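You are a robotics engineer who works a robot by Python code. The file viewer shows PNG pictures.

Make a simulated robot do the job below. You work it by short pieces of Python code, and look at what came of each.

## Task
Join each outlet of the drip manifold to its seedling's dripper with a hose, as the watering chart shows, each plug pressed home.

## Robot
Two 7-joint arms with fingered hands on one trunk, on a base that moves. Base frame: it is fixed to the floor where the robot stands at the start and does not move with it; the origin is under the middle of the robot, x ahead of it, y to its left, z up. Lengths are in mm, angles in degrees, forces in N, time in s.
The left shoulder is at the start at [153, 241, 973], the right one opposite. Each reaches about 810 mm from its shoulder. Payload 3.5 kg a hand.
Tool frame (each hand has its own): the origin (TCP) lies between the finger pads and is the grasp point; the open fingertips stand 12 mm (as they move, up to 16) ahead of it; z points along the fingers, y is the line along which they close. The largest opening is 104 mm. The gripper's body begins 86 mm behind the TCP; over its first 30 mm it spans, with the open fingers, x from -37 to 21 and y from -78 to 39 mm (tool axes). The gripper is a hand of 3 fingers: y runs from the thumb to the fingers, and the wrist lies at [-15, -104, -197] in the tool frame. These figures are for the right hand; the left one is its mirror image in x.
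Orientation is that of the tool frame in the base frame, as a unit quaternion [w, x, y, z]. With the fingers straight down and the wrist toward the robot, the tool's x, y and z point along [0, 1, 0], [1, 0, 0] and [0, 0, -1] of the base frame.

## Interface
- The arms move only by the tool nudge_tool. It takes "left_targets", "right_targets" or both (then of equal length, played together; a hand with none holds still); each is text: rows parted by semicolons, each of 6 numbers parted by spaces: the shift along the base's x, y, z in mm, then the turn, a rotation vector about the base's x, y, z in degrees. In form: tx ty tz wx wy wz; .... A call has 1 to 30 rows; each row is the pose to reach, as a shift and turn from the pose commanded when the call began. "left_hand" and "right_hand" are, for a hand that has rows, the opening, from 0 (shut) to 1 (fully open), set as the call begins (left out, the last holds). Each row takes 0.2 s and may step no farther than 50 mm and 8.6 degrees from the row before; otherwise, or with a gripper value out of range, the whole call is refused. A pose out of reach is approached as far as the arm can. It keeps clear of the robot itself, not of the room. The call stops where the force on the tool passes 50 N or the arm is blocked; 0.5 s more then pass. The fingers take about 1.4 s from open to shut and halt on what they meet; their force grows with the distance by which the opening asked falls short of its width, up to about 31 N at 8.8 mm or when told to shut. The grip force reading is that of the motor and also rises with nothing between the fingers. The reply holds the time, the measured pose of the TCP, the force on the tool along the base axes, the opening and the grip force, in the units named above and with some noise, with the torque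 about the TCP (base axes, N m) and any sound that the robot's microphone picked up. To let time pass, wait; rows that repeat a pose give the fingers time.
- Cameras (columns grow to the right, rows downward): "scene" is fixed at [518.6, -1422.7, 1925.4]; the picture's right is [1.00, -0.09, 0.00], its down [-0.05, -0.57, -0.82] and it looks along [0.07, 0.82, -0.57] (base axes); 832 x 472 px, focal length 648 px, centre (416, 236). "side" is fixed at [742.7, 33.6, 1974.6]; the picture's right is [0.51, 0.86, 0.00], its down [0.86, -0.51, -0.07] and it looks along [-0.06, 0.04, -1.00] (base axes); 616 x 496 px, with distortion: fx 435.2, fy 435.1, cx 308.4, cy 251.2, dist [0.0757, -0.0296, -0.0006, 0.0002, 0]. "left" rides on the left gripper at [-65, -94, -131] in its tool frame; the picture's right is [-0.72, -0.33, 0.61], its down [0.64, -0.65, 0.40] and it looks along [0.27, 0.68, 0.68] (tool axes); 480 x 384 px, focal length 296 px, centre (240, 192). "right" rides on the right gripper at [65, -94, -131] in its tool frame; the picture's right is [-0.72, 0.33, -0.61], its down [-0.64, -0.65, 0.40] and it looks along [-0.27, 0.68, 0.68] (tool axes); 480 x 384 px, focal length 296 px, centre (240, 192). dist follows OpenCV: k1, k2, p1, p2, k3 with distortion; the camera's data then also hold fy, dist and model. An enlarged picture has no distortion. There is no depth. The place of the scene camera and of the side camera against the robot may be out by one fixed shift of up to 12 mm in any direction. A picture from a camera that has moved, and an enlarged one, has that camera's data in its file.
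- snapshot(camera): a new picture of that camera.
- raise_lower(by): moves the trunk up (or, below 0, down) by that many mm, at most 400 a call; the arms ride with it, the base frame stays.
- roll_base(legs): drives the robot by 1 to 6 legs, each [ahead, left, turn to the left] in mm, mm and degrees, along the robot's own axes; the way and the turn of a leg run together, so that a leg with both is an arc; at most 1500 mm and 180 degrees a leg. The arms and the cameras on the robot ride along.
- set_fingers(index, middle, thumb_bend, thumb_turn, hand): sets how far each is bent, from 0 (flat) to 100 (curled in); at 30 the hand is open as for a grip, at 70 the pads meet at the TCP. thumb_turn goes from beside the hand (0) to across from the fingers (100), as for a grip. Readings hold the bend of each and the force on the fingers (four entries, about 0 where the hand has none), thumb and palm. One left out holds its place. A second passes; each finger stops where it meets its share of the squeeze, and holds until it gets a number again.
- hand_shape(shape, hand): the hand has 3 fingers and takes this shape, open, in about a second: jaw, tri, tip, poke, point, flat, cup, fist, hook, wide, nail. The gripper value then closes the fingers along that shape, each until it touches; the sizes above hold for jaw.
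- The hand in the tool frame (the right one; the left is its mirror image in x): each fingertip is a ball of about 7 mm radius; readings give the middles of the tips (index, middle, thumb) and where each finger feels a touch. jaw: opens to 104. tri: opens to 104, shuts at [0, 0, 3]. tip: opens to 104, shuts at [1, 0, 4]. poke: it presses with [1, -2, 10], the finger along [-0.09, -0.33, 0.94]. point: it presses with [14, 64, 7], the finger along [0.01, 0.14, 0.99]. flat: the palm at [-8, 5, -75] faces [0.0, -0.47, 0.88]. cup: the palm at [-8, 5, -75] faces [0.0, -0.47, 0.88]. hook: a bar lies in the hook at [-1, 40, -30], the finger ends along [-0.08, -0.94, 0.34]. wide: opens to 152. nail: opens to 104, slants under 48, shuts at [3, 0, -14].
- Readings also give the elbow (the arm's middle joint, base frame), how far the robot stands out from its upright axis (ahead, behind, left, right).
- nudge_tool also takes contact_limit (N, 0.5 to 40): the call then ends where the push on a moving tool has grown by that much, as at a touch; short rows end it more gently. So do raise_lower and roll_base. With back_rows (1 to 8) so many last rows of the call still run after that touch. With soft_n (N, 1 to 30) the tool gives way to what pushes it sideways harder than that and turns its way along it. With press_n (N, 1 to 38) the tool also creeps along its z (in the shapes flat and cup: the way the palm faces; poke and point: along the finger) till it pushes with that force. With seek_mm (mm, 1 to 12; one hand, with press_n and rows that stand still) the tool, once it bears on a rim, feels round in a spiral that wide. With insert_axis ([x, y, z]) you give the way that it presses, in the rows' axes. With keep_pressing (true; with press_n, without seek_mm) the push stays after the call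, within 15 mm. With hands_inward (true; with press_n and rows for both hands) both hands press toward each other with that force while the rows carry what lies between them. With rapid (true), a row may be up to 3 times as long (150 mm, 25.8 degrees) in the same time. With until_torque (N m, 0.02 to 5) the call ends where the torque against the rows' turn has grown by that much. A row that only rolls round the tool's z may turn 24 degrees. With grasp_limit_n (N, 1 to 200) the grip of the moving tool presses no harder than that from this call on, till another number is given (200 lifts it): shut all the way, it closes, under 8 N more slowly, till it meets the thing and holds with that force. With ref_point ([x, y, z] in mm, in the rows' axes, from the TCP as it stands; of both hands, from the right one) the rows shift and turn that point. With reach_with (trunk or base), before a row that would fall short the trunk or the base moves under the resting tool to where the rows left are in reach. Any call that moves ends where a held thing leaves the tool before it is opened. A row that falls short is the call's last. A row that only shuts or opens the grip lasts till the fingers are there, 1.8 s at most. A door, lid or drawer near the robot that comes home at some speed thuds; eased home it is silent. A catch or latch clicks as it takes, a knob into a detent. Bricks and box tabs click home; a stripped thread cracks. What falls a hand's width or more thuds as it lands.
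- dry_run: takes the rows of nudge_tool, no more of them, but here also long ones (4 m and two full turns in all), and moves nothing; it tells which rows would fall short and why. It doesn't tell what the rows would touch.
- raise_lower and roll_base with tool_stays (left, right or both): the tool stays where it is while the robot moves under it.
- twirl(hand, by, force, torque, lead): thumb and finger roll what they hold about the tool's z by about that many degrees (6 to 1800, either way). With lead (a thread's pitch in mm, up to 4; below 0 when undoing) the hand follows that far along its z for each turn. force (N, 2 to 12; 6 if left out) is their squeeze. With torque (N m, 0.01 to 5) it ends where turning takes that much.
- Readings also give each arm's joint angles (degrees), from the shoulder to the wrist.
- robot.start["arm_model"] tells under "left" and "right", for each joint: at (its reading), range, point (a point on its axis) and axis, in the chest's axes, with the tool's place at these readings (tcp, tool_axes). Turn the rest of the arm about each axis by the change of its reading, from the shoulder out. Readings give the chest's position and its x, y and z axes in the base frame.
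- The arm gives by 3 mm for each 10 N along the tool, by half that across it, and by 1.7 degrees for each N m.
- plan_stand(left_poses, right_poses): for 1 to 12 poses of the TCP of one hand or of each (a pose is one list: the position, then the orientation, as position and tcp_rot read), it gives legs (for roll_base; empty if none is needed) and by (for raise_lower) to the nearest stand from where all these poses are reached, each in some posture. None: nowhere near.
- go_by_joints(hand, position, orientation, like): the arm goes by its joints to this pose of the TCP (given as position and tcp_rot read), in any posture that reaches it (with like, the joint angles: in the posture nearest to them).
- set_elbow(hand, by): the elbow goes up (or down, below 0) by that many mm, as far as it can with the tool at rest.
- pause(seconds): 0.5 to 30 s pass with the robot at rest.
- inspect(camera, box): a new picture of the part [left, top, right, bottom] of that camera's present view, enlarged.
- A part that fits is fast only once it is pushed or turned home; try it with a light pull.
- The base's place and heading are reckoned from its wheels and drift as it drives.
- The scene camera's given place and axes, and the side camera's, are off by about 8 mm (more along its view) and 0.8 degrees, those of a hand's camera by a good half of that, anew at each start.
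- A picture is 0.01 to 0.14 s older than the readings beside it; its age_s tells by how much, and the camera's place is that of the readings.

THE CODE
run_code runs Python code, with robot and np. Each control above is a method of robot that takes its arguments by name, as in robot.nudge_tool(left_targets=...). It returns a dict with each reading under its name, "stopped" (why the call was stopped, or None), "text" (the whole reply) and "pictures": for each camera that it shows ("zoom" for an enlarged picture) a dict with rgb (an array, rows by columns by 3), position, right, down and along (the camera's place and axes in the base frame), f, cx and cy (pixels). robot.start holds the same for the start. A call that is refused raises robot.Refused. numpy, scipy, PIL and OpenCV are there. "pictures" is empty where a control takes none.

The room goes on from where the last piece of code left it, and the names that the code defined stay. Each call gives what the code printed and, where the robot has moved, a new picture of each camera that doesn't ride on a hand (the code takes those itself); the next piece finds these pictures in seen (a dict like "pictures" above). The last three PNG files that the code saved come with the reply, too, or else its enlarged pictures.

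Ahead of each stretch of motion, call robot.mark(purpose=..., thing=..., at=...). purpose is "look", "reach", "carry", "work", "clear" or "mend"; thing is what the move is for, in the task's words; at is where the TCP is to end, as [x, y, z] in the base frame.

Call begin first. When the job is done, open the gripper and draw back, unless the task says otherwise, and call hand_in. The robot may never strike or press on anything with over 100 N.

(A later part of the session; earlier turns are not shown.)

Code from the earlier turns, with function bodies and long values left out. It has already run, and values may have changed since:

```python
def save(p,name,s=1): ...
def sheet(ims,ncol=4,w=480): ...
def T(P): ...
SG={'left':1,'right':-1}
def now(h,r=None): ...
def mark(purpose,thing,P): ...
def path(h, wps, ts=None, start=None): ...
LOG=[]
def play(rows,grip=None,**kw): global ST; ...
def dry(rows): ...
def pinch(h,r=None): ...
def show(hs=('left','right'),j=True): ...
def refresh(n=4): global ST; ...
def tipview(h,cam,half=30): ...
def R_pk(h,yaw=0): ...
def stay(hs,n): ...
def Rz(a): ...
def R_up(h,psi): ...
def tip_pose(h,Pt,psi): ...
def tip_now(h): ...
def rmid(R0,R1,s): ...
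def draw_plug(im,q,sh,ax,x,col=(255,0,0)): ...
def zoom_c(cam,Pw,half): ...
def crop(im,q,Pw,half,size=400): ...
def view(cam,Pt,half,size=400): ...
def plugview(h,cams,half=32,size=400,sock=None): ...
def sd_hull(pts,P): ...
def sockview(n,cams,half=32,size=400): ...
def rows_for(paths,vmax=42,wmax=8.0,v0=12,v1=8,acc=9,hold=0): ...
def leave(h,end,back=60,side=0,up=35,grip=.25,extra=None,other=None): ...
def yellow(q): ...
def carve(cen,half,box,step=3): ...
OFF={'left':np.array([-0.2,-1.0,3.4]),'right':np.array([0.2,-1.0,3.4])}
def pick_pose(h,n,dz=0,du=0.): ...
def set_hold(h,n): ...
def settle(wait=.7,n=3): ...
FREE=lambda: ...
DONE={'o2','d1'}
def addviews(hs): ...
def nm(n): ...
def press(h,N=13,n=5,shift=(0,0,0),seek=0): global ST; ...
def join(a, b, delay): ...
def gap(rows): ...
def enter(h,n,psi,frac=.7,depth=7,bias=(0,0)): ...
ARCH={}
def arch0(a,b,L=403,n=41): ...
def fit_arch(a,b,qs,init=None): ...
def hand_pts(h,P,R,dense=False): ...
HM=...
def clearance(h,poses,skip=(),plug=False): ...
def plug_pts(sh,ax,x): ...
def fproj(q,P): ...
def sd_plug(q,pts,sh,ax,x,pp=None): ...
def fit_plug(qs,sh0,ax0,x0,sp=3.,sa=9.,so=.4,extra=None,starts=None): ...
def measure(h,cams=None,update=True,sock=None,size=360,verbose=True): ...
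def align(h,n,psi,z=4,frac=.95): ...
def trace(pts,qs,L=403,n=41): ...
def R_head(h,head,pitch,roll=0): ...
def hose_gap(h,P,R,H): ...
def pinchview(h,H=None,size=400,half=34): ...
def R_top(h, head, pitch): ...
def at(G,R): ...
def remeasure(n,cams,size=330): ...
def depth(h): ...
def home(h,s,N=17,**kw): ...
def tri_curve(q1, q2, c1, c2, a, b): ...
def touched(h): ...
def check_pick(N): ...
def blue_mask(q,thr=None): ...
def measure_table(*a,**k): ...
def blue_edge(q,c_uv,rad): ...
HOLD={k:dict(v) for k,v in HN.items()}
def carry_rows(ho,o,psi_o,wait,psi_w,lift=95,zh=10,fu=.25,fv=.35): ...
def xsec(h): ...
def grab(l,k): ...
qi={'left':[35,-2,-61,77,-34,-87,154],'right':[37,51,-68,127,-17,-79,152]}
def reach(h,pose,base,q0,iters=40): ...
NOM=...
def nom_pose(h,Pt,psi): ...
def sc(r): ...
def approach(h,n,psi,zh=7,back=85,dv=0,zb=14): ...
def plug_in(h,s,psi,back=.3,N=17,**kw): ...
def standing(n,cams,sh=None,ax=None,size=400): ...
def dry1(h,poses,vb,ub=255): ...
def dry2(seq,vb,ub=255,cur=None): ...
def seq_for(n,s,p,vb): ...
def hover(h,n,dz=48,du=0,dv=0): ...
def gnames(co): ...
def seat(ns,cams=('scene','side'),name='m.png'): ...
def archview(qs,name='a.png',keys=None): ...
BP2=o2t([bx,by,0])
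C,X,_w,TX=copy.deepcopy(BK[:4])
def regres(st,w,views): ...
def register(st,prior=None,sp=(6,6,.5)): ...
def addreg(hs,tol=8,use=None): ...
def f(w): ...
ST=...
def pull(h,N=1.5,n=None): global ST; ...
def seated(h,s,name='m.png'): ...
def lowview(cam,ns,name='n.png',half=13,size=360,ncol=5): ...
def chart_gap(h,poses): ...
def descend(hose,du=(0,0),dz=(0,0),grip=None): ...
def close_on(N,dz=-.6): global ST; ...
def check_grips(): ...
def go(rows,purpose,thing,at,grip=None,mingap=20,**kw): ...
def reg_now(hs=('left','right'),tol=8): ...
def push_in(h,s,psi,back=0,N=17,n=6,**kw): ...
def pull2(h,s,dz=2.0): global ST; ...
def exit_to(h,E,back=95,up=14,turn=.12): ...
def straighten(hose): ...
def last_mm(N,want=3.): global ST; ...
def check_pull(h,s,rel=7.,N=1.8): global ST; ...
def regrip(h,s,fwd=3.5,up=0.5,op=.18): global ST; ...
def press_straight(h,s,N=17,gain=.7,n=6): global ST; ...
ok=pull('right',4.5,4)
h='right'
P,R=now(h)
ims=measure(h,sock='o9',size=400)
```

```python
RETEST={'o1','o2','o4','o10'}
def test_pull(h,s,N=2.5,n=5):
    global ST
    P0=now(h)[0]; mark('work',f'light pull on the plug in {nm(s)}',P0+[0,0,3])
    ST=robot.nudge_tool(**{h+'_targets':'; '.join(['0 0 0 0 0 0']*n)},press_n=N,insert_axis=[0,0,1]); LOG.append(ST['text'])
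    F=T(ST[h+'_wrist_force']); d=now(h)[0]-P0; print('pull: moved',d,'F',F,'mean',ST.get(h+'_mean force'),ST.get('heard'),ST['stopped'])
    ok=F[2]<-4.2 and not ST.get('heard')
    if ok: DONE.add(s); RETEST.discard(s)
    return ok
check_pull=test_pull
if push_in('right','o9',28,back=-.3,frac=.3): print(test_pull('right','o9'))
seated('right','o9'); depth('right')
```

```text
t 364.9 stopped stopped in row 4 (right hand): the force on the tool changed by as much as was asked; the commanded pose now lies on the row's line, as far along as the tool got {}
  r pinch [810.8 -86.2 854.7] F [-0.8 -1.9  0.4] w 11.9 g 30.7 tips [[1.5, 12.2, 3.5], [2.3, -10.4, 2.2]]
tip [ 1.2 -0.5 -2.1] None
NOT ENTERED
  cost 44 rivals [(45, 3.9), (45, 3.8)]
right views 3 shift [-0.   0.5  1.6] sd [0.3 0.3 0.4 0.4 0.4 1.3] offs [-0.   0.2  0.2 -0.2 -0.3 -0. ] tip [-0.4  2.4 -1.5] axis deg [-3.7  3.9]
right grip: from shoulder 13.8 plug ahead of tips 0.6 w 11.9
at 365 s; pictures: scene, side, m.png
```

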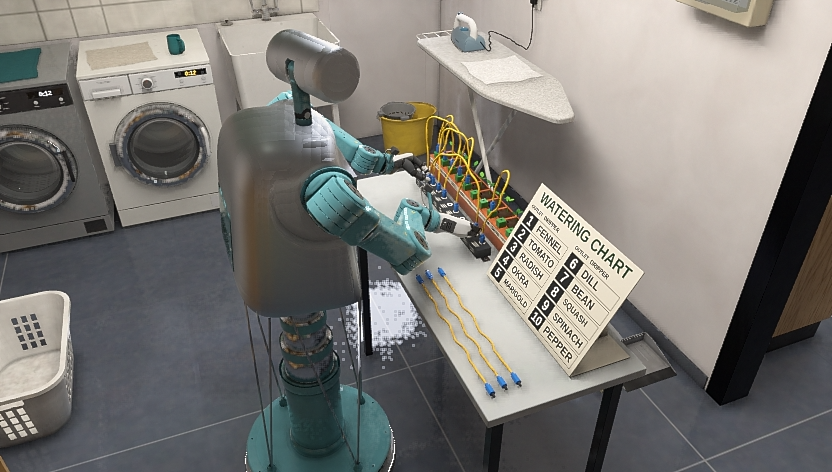

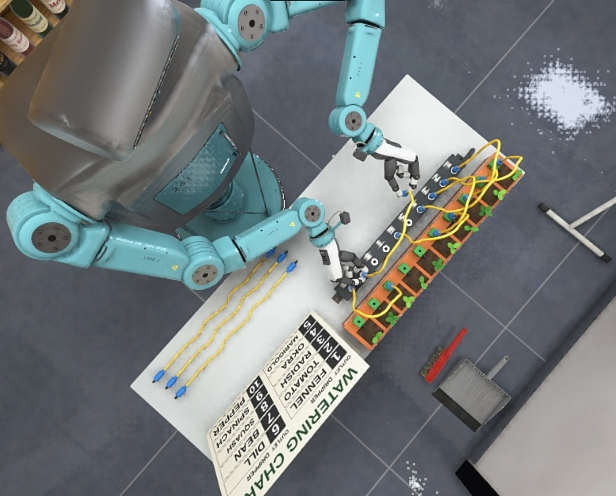

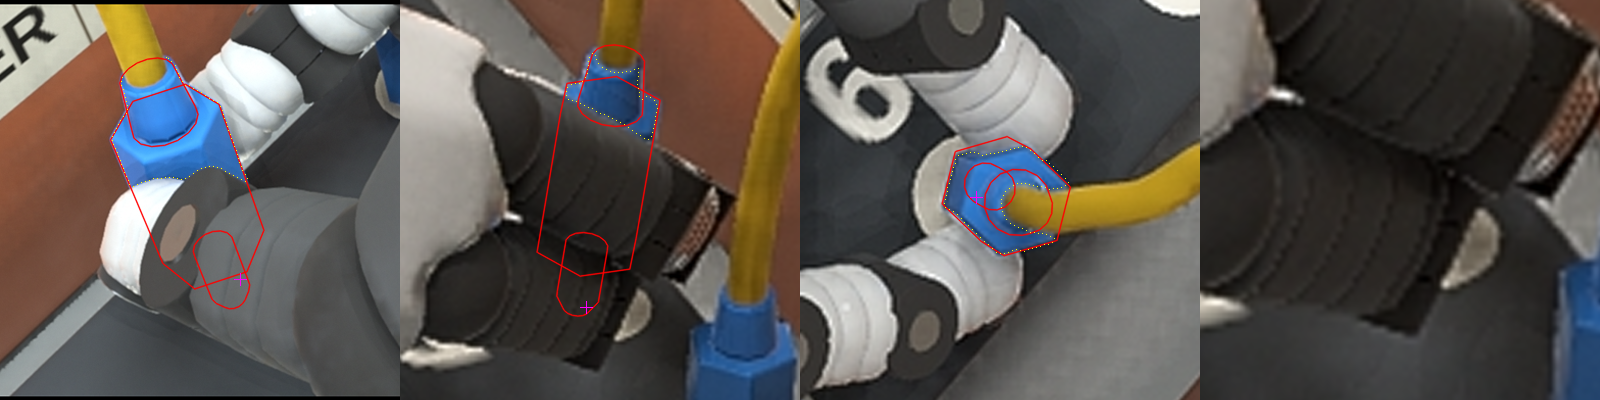

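```python
h='right'; P,R=now(h); d=TX['o9']-tip_now(h); d[2]=0
mark('work','press plug into outlet 9',P+d+[0,0,-10])
play({h:[(P+d*.9+[0,0,1],R),(P+d*.9+[0,0,-1.5],R),(P+d*.8+[0,0,-5],R)]},contact_limit=6); settle(.3); show((h,),False)
ims=measure(h,sock='o9',size=400); depth(h); save(sheet(ims,3,400),'m.png')
t_=tip_now(h)-TX['o9']
if t_[2]<-3.8 and np.hypot(*t_[:2])<1.8: print(press_straight(h,'o9')); seated(h,'o9')
```

```text
t 365.9 stopped None {}
  r pinch [809.8 -87.9 849.2] F [ 0.3 -0.3  5.2] w 11.9 g 30.9 tips [[1.5, 12.2, 3.5], [2.3, -10.4, 2.2]]
  cost 42 rivals [(74, 8.8)]
right views 3 shift [-0.3  0.3  0.7] sd [0.3 0.3 0.4 0.4 0.4 1.2] offs [-0.4  0.1  0.2  0.  -0.4 -0.1] tip [-0.9  0.5 -5.2] axis deg [-2.1  3.9]
right grip: from shoulder 13.5 plug ahead of tips 0.4 w 11.9
press: None heard snap tip [ -0.6   1.7 -11.3] F [ 0.8 -2.4 14.9]
pull: moved [0.6 0.5 4.7] F [-0.4  2.7 -5.2] mean [0.28, 0.77, -1.06] None None
True
  cost 41 rivals [(1, 1.0), (1, 1.0)]
right views 3 shift [ 0.3 -0.5 -2.1] sd [0.3 0.3 0.4 0.4 0.4 1.3] offs [-0.5 -0.2 -0.2  0.1 -0.4 -0.1] tip [-0.7  0.6 -9.9] axis deg [ 0.  -1.5]
at 369 s; pictures: scene, side, m.png
```

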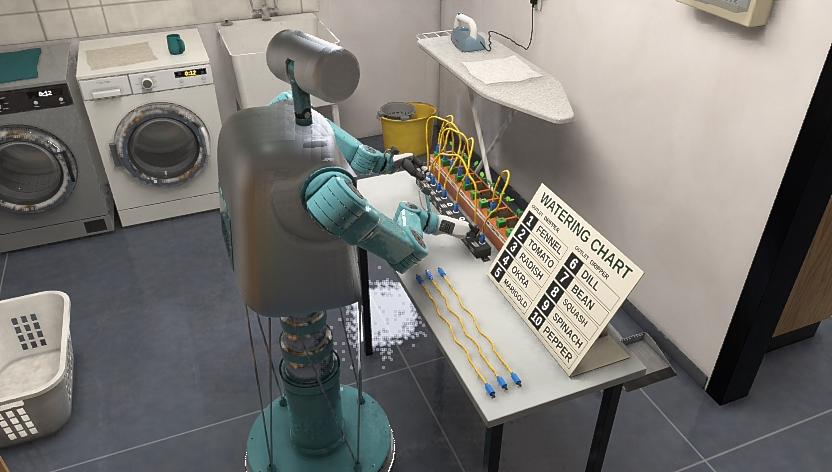

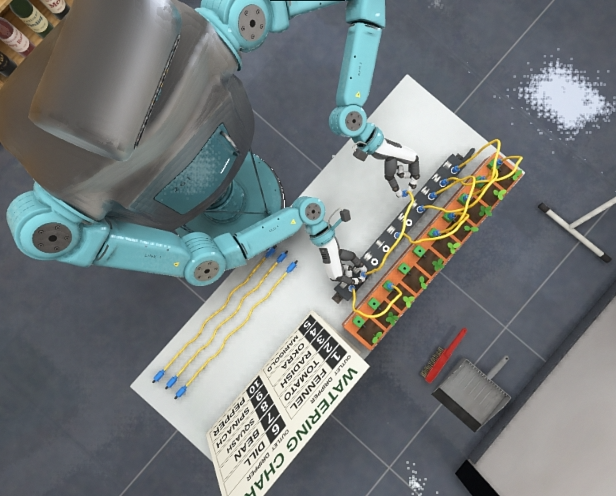

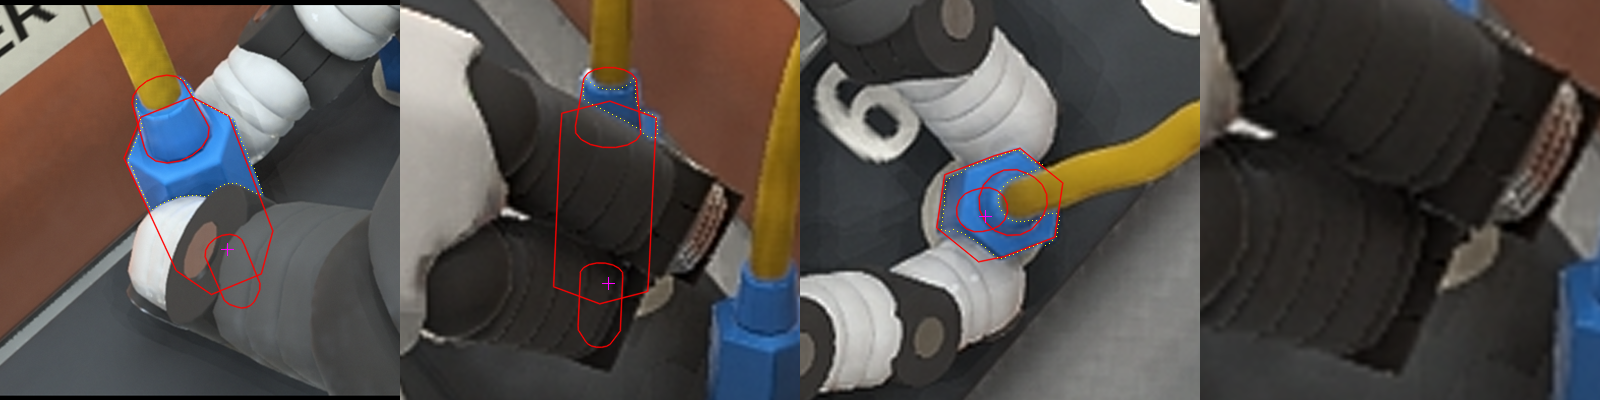

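```python
ARCH['o9']=np.array([TX['o9']+[0,0,z_] for z_ in range(32,120,8)])
def grip_pose(h,s,psi,zs=15.5,deep=.8):
    k=HOLD[h]; HOLD[h]=NOM[h]
    try: Rn=R_up(h,psi)
    finally: HOLD[h]=k
    hd=np.array([np.cos(np.radians(psi)),-SG[h]*np.sin(np.radians(psi)),0])
    return TX[s]+[0,0,zs+.5]+hd*deep-Rn@OFF[h],Rn,hd
def hop(h,s,psi,back=30,up=6,zs=15.5):
    P,R=now(h); zb=-R[:,2].copy(); zb[2]=0; zb/=np.linalg.norm(zb); Pn,Rn,hd=grip_pose(h,s,psi,zs)
    wps=[(P+zb*16+[0,0,up*.5],R),((P+zb*back+Pn-hd*back)/2+[0,0,up],rmid(R,Rn,.5)),(Pn-hd*18+[0,0,up*.5],Rn),(Pn,Rn)]
    ra=rows_for({h:path(h,wps)},vmax=18,v0=7,v1=3,acc=5); ra[h]=[(P,R)]*2+ra[h]; return ra
ra=hop('right','o10',30,back=34)
print(len(ra['right']),clearance('right',ra['right']),chart_gap('right',ra['right']),gap({'left':[now('left')]*len(ra['right']),'right':ra['right']}))
for P_,R_ in ra['right']: print(np.round(P_+R_@OFF['right']).astype(int).tolist(),end=' ')
```

```text
10 {'plug o10': (-4, 'thumb', 8), 'plug o9': (-5, 'index', 0), 'hose o10': (9, 'index', 9), 'hose o9': (8, 'index', 1)} (54, 'middle', 7) [105, 105, 103, 105, 114, 127, 143, 150, 148, 147]
[808, -84, 845] [808, -84, 845] [800, -86, 847] [790, -93, 849] [782, -107, 851] [778, -123, 852] [787, -136, 850] [799, -139, 848] [806, -134, 847] [810, -131, 846]
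at 369 s; pictures: none, as the robot has not moved
```

```python
ra=hop('right','o10',30,back=40)
if go(ra,'reach','the plug in outlet 10, to check it',ra['right'][-1][0],grip={'right':.23}):
    reg_now(['right']); print(ST.get('right_touch'),pinch('right')-TX['o10'])
    ims=pinchview('right')[0]; save(sheet(ims,3,400),'m.png')
```

```text
t 372.8 stopped None {}
  l pinch [746.  122.3 927.6] F [-0.4  0.8  0.5] w 11.7 g 14.1 tips [[-1.1, 9.6, 2.1], [1.3, -13.8, 3.5]] q [39, 69, -72, 126, -15, -64, 163]
  r pinch [ 810.3 -132.6  847.3] F [0.8 0.4 0.5] w 24.9 g 0.1 tips [[0.8, 18.9, 4.2], [-0.1, -20.0, 3.2]] q [44, -1, -78, 74, -26, -84, 160]
right [('d10', [-0.3, -0.6]), ('d9', [-0.3, -0.5])]
W [-0.3  4.4  0.1] +- [0.7 0.5 0.1] [('r', 'd10', [0.1, -0.2]), ('r', 'd9', [-0.1, 0.0])]
None [ 0.1 -1.3 17.2]
at 373 s; pictures: scene, side, m.png
```

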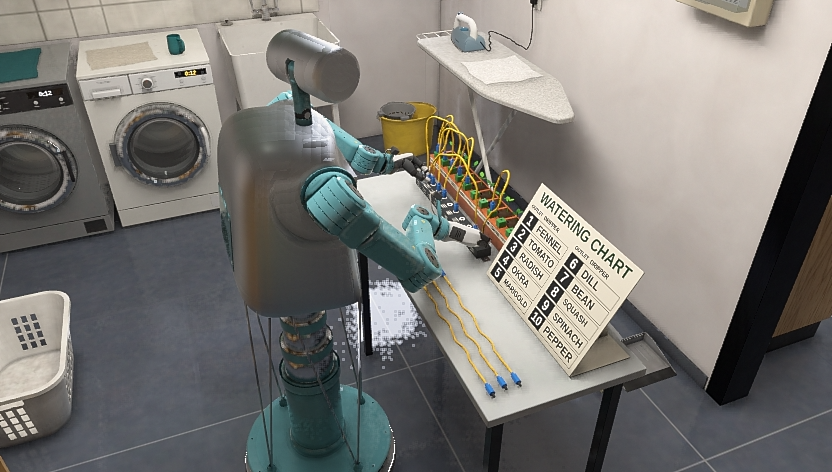

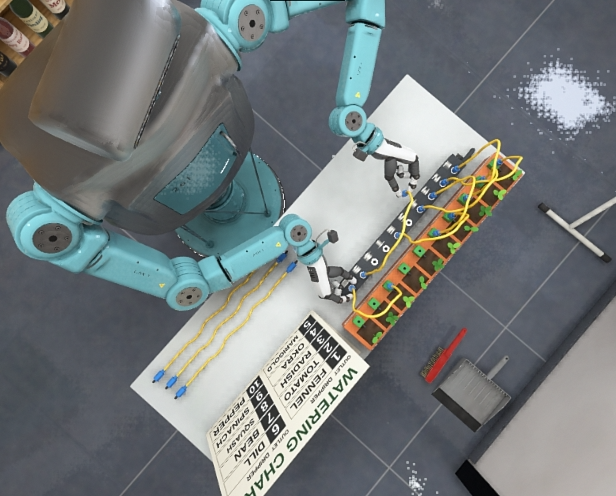

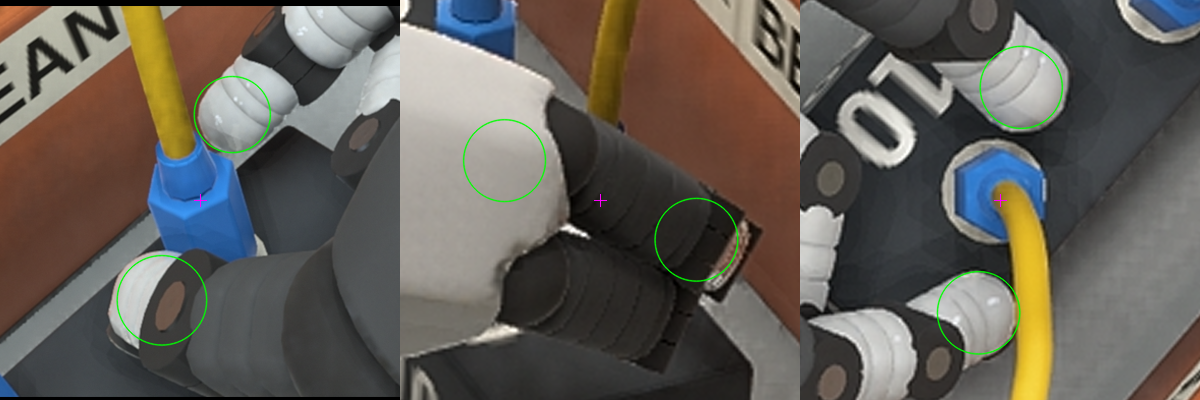

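```python
def clamp(h,s,deep=.8):
    global ST
    P,R=now(h); hd=R[:,2].copy(); hd[2]=0; hd/=np.linalg.norm(hd); d=TX[s]+hd*deep-pinch(h); d[2]=0
    play({h:[(P+d,R)]},grip={h:0})
    if ST[h+'_gripper_force']<10: ST=robot.nudge_tool(**{h+'_targets':'0 0 0 0 0 0',h+'_hand':0}); LOG.append(ST['text'])
    settle(.2); show((h,),False); P,R=now(h); HOLD[h]=dict(sh=R.T@(TX[s]+[0,0,.7]-P),ax=R.T@[0,0,-1.],x=R.T@[1.,0,0]); depth(h)
clamp('right','o10')
print(test_pull('right','o10',N=5,n=6)); seated('right','o10')
```

```text
t 374.2 stopped None {}
  r pinch [ 811.7 -130.3  846.3] F [1.  2.3 1.2] w 9.8 g 30.8 tips [[0.9, 12.3, 3.5], [0.1, -9.8, 3.2]]
right grip: from shoulder 16.1 plug ahead of tips -1.3 w 9.8
pull: moved [ 0.2 -0.2  2.2] F [ 0.9  3.1 -4.6] mean [0.63, 3.01, -4.45] None None
True
  cost 26 rivals [(15, 3.0), (16, 2.7)]
right views 2 shift [-0.8 -0.8 -1.6] sd [0.4 0.3 0.7 0.3 0.4 1.3] offs [ 0.  -0.2  0.1 -0.3] tip [  0.5   0.2 -10.8] axis deg [2.7 2.1]
at 376 s; pictures: scene, side, m.png
```

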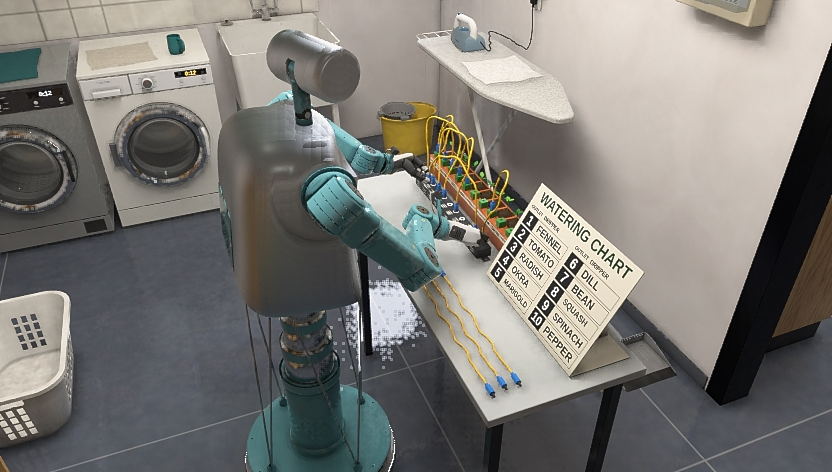

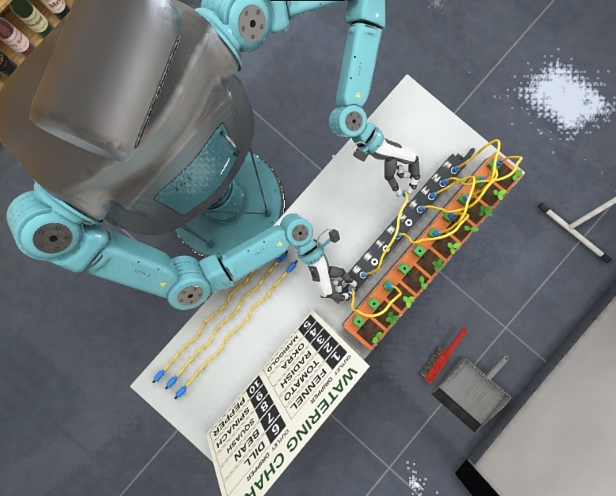

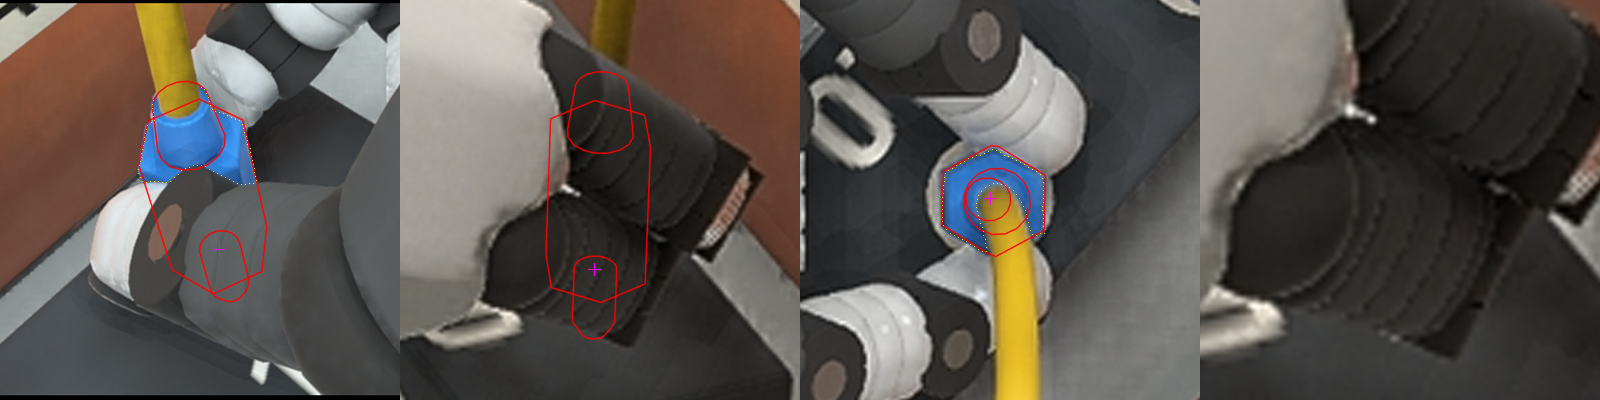

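```python
print(HM)
reg_now(['left']); ims=measure('left',size=400); depth('left'); xsec('left'); save(sheet(ims,3,400),'m.png')
qs=[view(c,[835,0,950],190,900) for c in ('scene','side')]; fit_arch('o6','d4',qs,ARCH['o6']); archview(qs,keys=['o6','o10']); print(np.round(ARCH['o6'][:18:2]).astype(int).tolist())
def push_needed(h,pose,leg,side):
    # how far the leg must give sideways (in v) to clear the hand
    hp=hand_pts(h,*pose,True); W=np.array([x[1] for x in hp]); r=np.array([x[2] for x in hp])
    last=0
    for dv in range(0,100,2):
        L=leg+[0,side*dv,0]
        if (np.linalg.norm(W[:,None]-L[None],axis=2)-r[:,None]-2.8).min()<0: last=dv+2
    return last
for psi in (10,0,-10,-20,-30,-40):
    E=tip_pose('left',TX['d6']+[0,0,-11],psi); E1=tip_pose('left',TX['d6']+[0,0,7],psi)
    print(psi,push_needed('left',E,ARCH['o6'][:16],1),push_needed('left',E1,ARCH['o6'][:16],1),clearance('left',[E,E,E1,E]),sc(reach('left',E,(BP2[0],BP2[1],0),qi['left'],60)))
```

```text
{'thumb': [((0, -12, 3), 7), ((-1, -22, -19), 9), ((-2, -36, -48), 11), ((-2, -42, -75), 15)], 'index': [((0, 10, 4), 7), ((1, 16, -11), 8), ((3, 20, -33), 8.5), ((8, 22, -78), 9)], 'middle': [((-13, 26, -78), 10), ((-13, 25, -31), 9.5), ((-10, -2, -37), 8), ((-9, -2, -58), 7)], 'palm': [((-3, 16, -84), 18), ((-8, -18, -105), 24), ((-10, -55, -130), 38), ((-15, -104, -197), 50)], 'cam': [((30, -70, -140), 8), ((65, -94, -131), 22)]}
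left [('d6', [1.5, 1.8]), ('d7', [2.1, 2.4]), ('o5', [0.8, 1.8]), ('o7', [1.4, 2.8])]
W [0.4 6.2 0.1] +- [0.2 0.2 0.1] [('l', 'd6', [0.0, -0.0]), ('l', 'd7', [0.0, 0.0]), ('l', 'o5', [0.1, -0.1]), ('l', 'o7', [-0.1, 0.1])]
  cost 32 rivals [(2, 1.4), (5, 2.3)]
left views 3 shift [-0.8  0.2 -0.9] sd [0.3 0.4 0.4 0.4 0.5 1.3] offs [ 0.1 -0.   0.2  0.1 -0.  -0.3] tip [748.2 128.2 900.7] axis deg [ 2.9 10.5]
left grip: from shoulder 15.7 plug ahead of tips 0.6 w 11.7
index [ -2.   12.6 -15.3] touch [ -0.1   8.6 -14.1] thumb [  0.3 -10.8 -16.4] touch [  0.7  -4.7 -16.3] hex x dir deg from ahead 28.10522208804061
[[809, 53, 862], [811, 53, 882], [814, 51, 902], [818, 48, 922], [822, 43, 941], [827, 37, 959], [831, 31, 978], [834, 31, 998], [837, 35, 1017]]
10 56 60 {'hose o6': (-3, 'thumb', 2)} 22
0 44 50 {'hose o6': (-4, 'middle', 3)} 18
-10 36 40 {'hose o6': (-7, 'middle', 2)} 14
-20 26 32 {'hose o6': (-2, 'middle', 3)} 11
-30 18 24 {'hose o6': (-9, 'middle', 0), 'hose o9': (11, 'palm', 0)} 7
-40 10 16 {'hose o6': (-8, 'middle', 2), 'hose o10': (7, 'palm', 0), 'hose o9': (1, 'palm', 0)} -2
at 376 s; pictures: m.png, a.png
```

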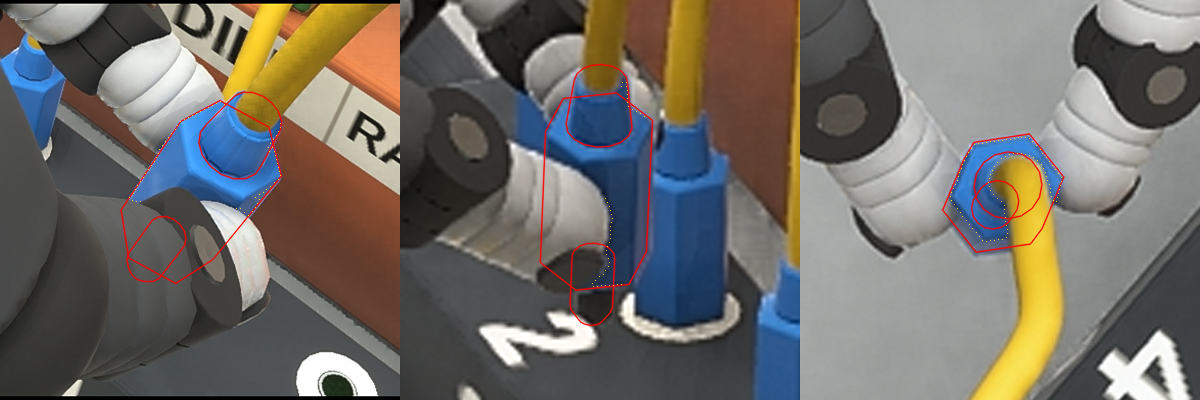

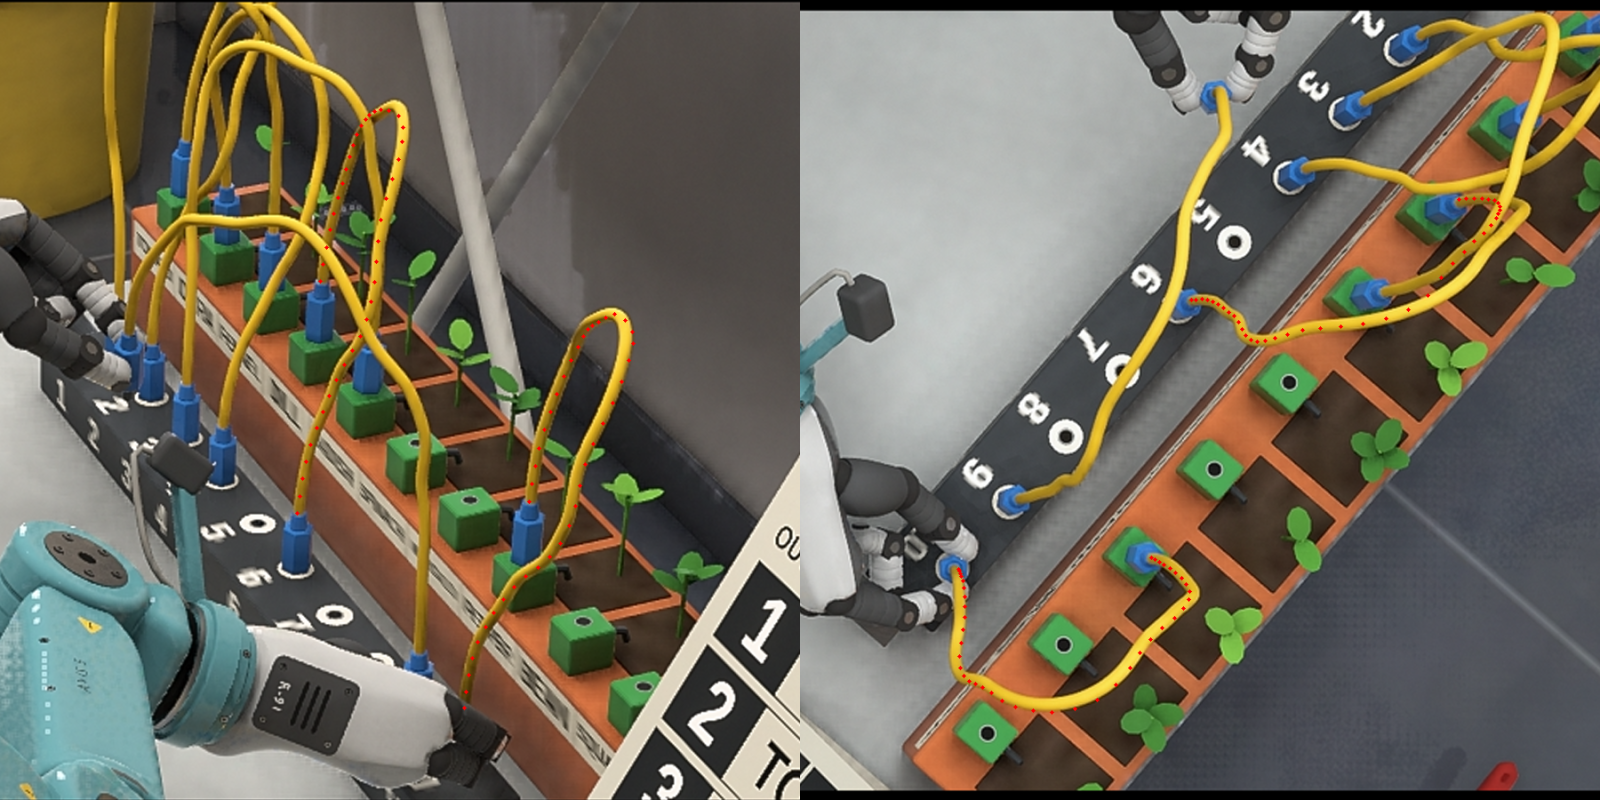

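```python
ER=hover('right','B3R',34)
ra=leave('right',ER,back=55,side=-5,up=30,extra=[(ER[0]+[0,130,35],rmid(now('right')[1],ER[1],.75))])
Hm=dict(HOLD['left']); ax=HOLD['left']['ax']+NOM['left']['ax']; ax/=np.linalg.norm(ax); c_=Hm['sh']-15.7*Hm['ax']; HOLD['left']=dict(sh=c_+15.7*ax,ax=ax,x=Hm['x'])
psi=-20; h='left'
wps=[tip_pose(h,[752,62,906],15),tip_pose(h,[775,2,908],-12),tip_pose(h,[812,0,907],psi),tip_pose(h,[846,16,905],psi),tip_pose(h,TX['d6']+[0,0,9],psi)]
HOLD['left']=Hm
rb=rows_for({h:path(h,wps)},vmax=24,v0=6,v1=4,acc=3.5)
rows=join(ra,rb,8); print(len(ra['right']),len(rb['left']),gap(rows),clearance('left',rows['left'],plug=True),clearance('right',rows['right'],skip=('o10',)),chart_gap('right',rows['right']))
for P_,R_ in rb[h]: print(np.round(P_+R_@OFF[h]).astype(int).tolist(),push_needed(h,(P_,R_),ARCH['o6'][:16],1),end='; ')
print(dry(rows)[:300])
```

```text
21 16 [145, 145, 145, 146, 150, 176, 206, 232, 247, 256, 254, 242, 224, 202, 187, 186, 209, 246, 280, 308, 329, 340, 348, 354] {'hose o6': (-9, 'index', 20)} {} (59, 'middle', 2)
[748, 118, 928] 0; [748, 108, 929] 0; [749, 94, 930] 0; [751, 78, 932] 0; [753, 60, 933] 0; [756, 39, 934] 0; [762, 19, 934] 0; [770, 6, 935] 0; [787, 3, 935] 0; [810, 2, 934] 0; [830, 8, 933] 0; [845, 18, 932] 0; [856, 28, 931] 10; [863, 37, 930] 20; [867, 44, 929] 28; [869, 49, 928] 32; every row is in reach
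left fingertips at the last pose, as now bent (base frame): [[806.0, 313.0, 929.0], [769.0, 268.0, 956.0], [819.0, 292.0, 927.0]]
right fingertips at the last pose, as now bent (base frame): [[818.0, -399.0, 845.0], [794.0, -378.0, 901.0], [798.0, -407.0, 846.0]]
at 376 s; pictures: scene, side
```

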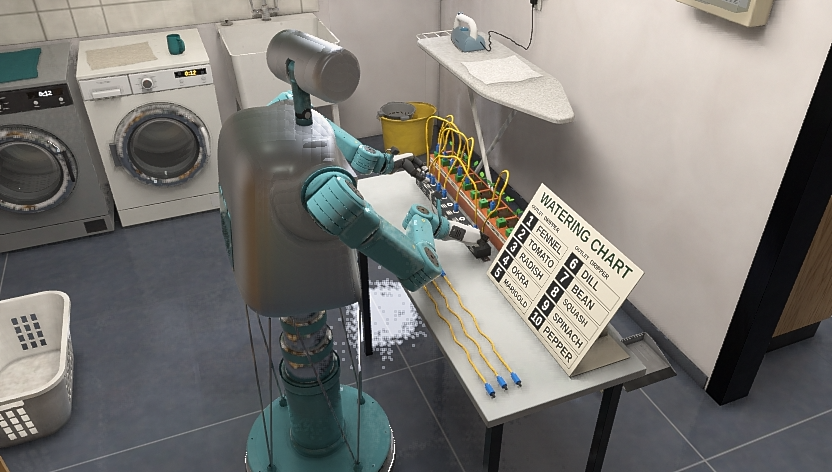

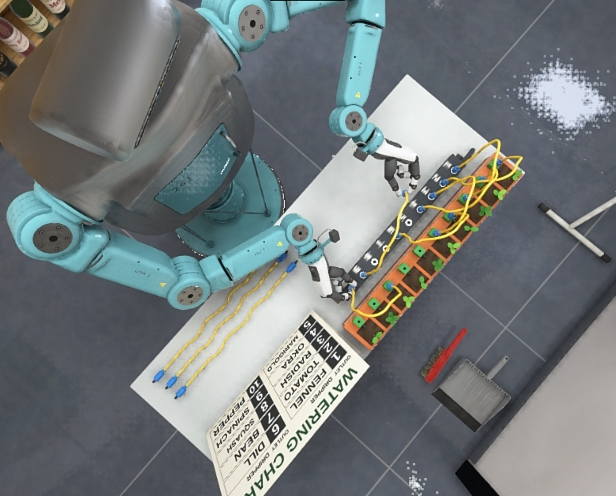

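```python
if go(rows,'carry','other plug of hose 9 to the SPINACH dripper',rb['left'][-1][0],grip={'right':.22}):
    reg_now(['left']); ims=measure('left',sock='d6',size=400); depth('left'); xsec('left'); save(sheet(ims,3,400),'m.png')
    qs=[view(c,[835,0,950],190,800) for c in ('scene','side')]; save(sheet([q['rgb'] for q in qs],2,800),'a.png')
```

```text
t 382.5 stopped None {}
  l pinch [868.6  51.7 927.5] F [-1.5 -0.6 -0.2] w 9.6 g 4.7 tips [[-0.8, 12.2, 3.5], [0.1, -11.6, 3.3]] q [43, 0, -40, 73, -39, -104, 156]
  r pinch [ 650.7 -623.   845. ] F [0.3 0.  0.1] w 22.6 g 0.0 tips [[-0.3, 17.6, 4.0], [0.3, -18.3, 2.8]] q [46, 78, -83, 123, 2, -71, 64]
left [('o7', [1.6, 0.3])]
W [-0.8  5.8  0.1] +- [0.3 0.3 0.1] [('l', 'o7', [0.0, 0.0])]
  cost 54 rivals [(16, 3.3)]
left views 3 shift [2.8 1.9 0.7] sd [0.2 0.5 0.5 0.7 0.3 1.3] offs [-0.1 -0.2  0.3  0.2 -0.1 -0.1] tip [1.5 1.  8.9] axis deg [ 1.2 -5.3]
left grip: from shoulder 15.3 plug ahead of tips 2.1 w 9.6
index [ -2.8  14.3 -15.8] touch [  0.6   8.7 -15.6] thumb [ -3.6  -9.5 -14.8] touch [ -1.3  -5.2 -14.2] hex x dir deg from ahead 28.601029534910964
at 383 s; pictures: scene, side, m.png, a.png
```

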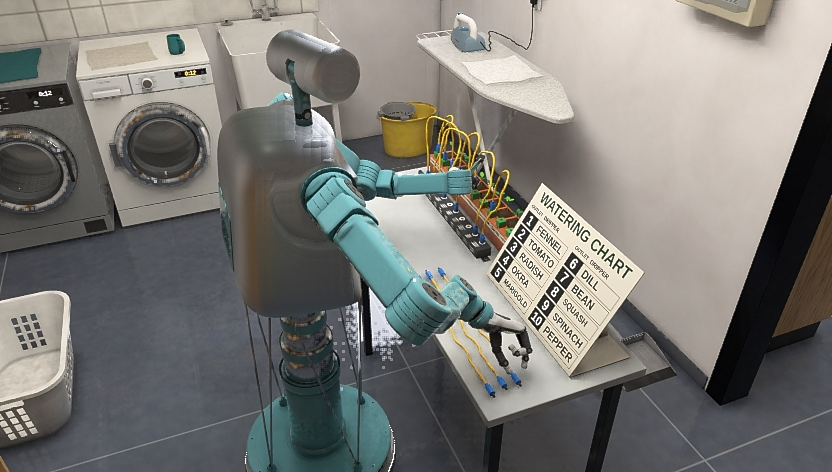

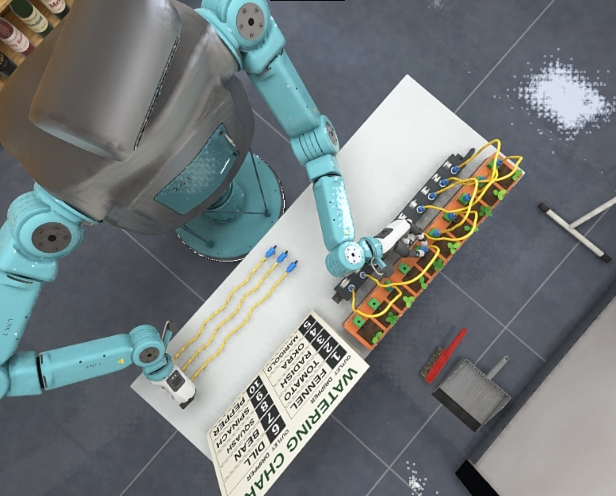

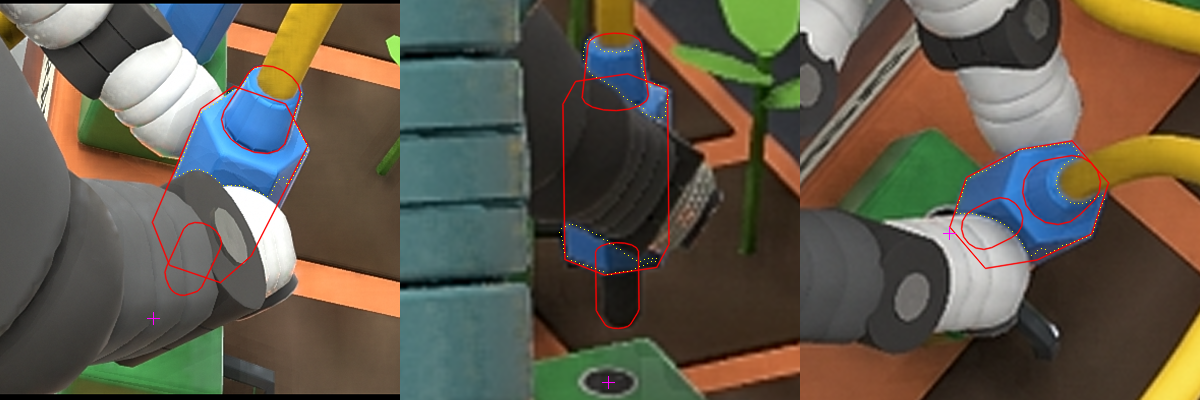

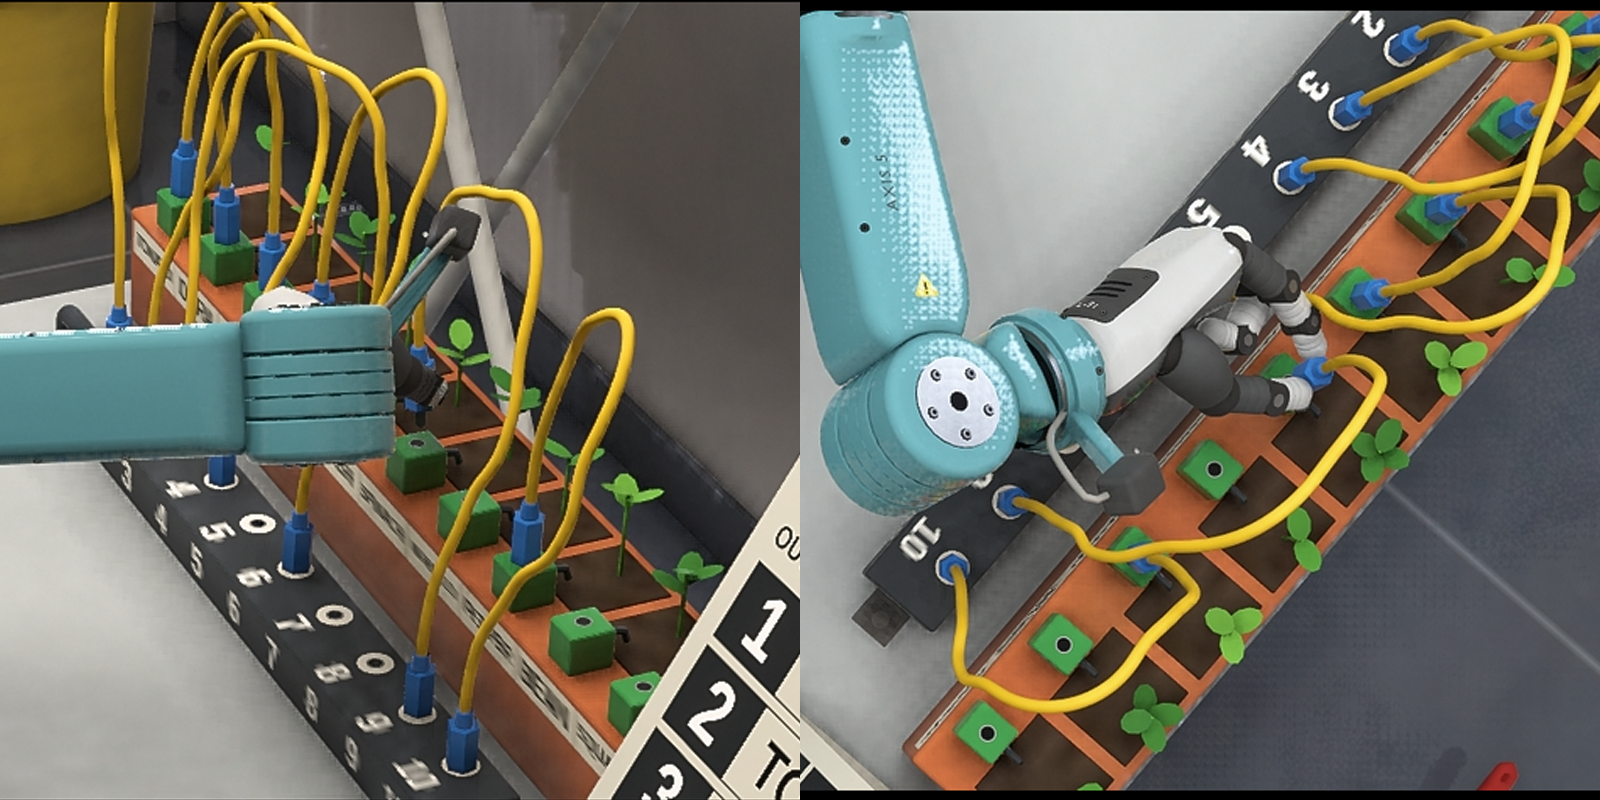

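```python
h='left'; mark('work','press plug into '+nm('d6'),TX['d6']+[0,0,12])
enter(h,'d6',-20,frac=.25,depth=6.5); show((h,),False); print(ST[h+'_finger forces']); settle(.3)
ims=measure(h,sock='d6',size=400); depth(h); xsec(h); save(sheet(ims,3,400),'m.png')
```

```text
t 384.1 stopped stopped in row 4 (left hand): the held thing left the tool; the commanded pose is now the measured one {}
  l pinch [866.6  47.9 913.1] F [ 0.6 -0.6 -0.1] w 0.2 g 0.0 tips [[-0.8, 6.6, 5.0], [0.3, -6.5, 3.0]]
[0.0, 0.0, 0.0, 0.0, 0.1, 0.0]
  cost 0 rivals []
left views 0 shift [0. 0. 0.] sd [ 3.  3.  3.  9.  9. 40.] offs [] tip [ 0.2 -1.  -5.4] axis deg [ 1.3 -4.2]
left grip: from shoulder 14.9 plug ahead of tips 2.8 w 0.2
Traceback (most recent call last):
  File "code192", line 4, in <module>
    ims=measure(h,sock='d6',size=400); depth(h); xsec(h); save(sheet(ims,3,400),'m.png')
                                                 ~~~~^^^
  File "code122", line 7, in xsec
    t=tips(h); tc=ST[h+'_touch']; c=lambda p:np.round([(np.array(p)-Hh['sh'])@f,(np.array(p)-Hh['sh'])@y,(np.array(p)-Hh['sh'])@a],1)
                  ~~^^^^^^^^^^^^
KeyError: 'left_touch'
at 385 s; pictures: scene, side, 1882_zoom.png, 1883_zoom.png, 1884_zoom.png
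```

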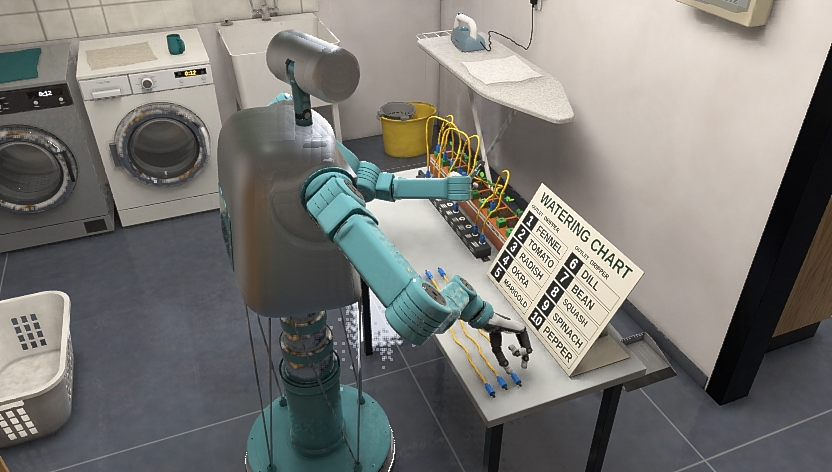

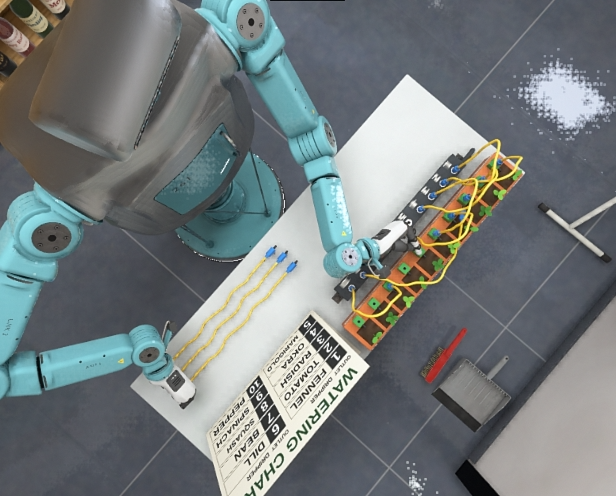

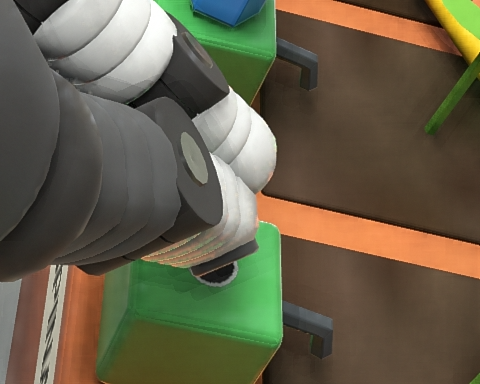

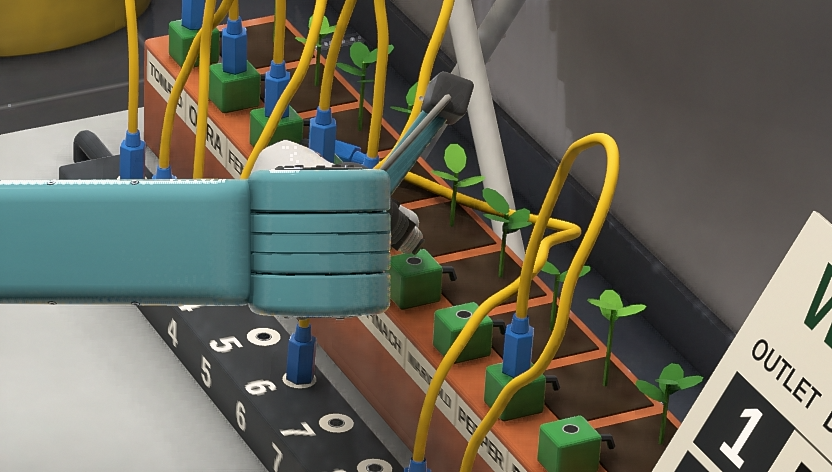

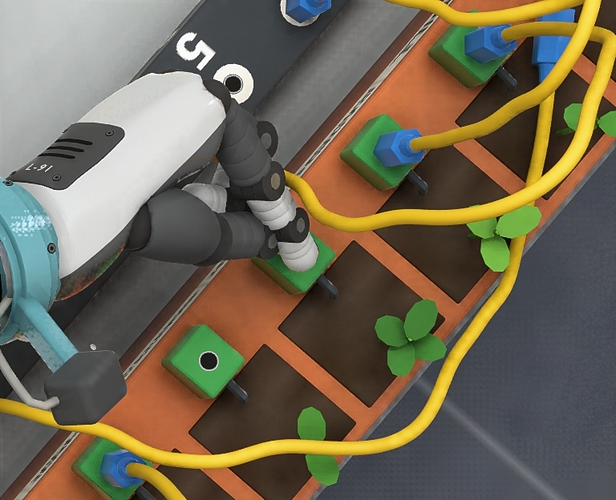

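```python
settle(1.5)
qs=[view(c,[870,55,920],190,900) for c in ('scene','side')]; save(sheet([q['rgb'] for q in qs],2,900),'a.png')
save(robot.snapshot(camera='left')['pictures']['left'],'h.png',2.5)
print(ST['text'][:1200])
```

```text
time_s: 384.1
left_position: [809.8, 299.1, 915.1]
left_tcp_rot: [0.455, -0.309, 0.825, 0.132]
left_wrist_force: [0.8, -0.4, -0.1]
left_ft_torque: [-0.01, 0.02, -0.01]
left_grip_width: 0.2
left_gripper_force: 0.0
left_shape: tip
left_bend: [68.0, 93.0, 70.0, 100.0]
left_finger forces: [0.0, 0.0, 0.0, 0.0, 0.1, 0.0]
left_fingertips: [[-0.8, 6.6, 5.0], [8.7, -3.5, -48.4], [0.3, -6.5, 3.0]]
left_joint angles: [42.7, -0.2, -40.2, 69.9, -39.9, -102.9, 158.4]
left_elbow: [468.0, 201.0, 1001.3]
right_position: [806.1, -402.6, 849.3]
right_tcp_rot: [0.25, 0.558, 0.774, -0.165]
right_wrist_force: [-0.1, -0.7, -0.7]
right_ft_torque: [0.0, 0.01, 0.01]
right_grip_width: 22.6
right_gripper_force: 0.0
right_shape: tip
right_bend: [61.0, 93.0, 61.0, 100.0]
right_finger forces: [0.0, 0.0, 0.0, 0.0, 0.1, 0.0]
right_fingertips: [[-0.3, 17.6, 4.0], [-8.7, -4.2, -46.4], [0.3, -18.3, 2.8]]
right_joint angles: [46.1, 78.3, -83.4, 122.8, 1.5, -70.9, 63.8]
right_elbow: [569.8, -557.3, 1162.4]
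left joints allow a turn about the tool's z of: [220.0, -40.0]
trunk travel left (down, up): [-327.0, 427.0]
robot x, y, heading: [290.3, -90.5, 18.0]
stands out: [627.0, 240.0, 305.0, 596.0]
chest position: [333.3,
at 388 s; pictures: a.png, h.png
```

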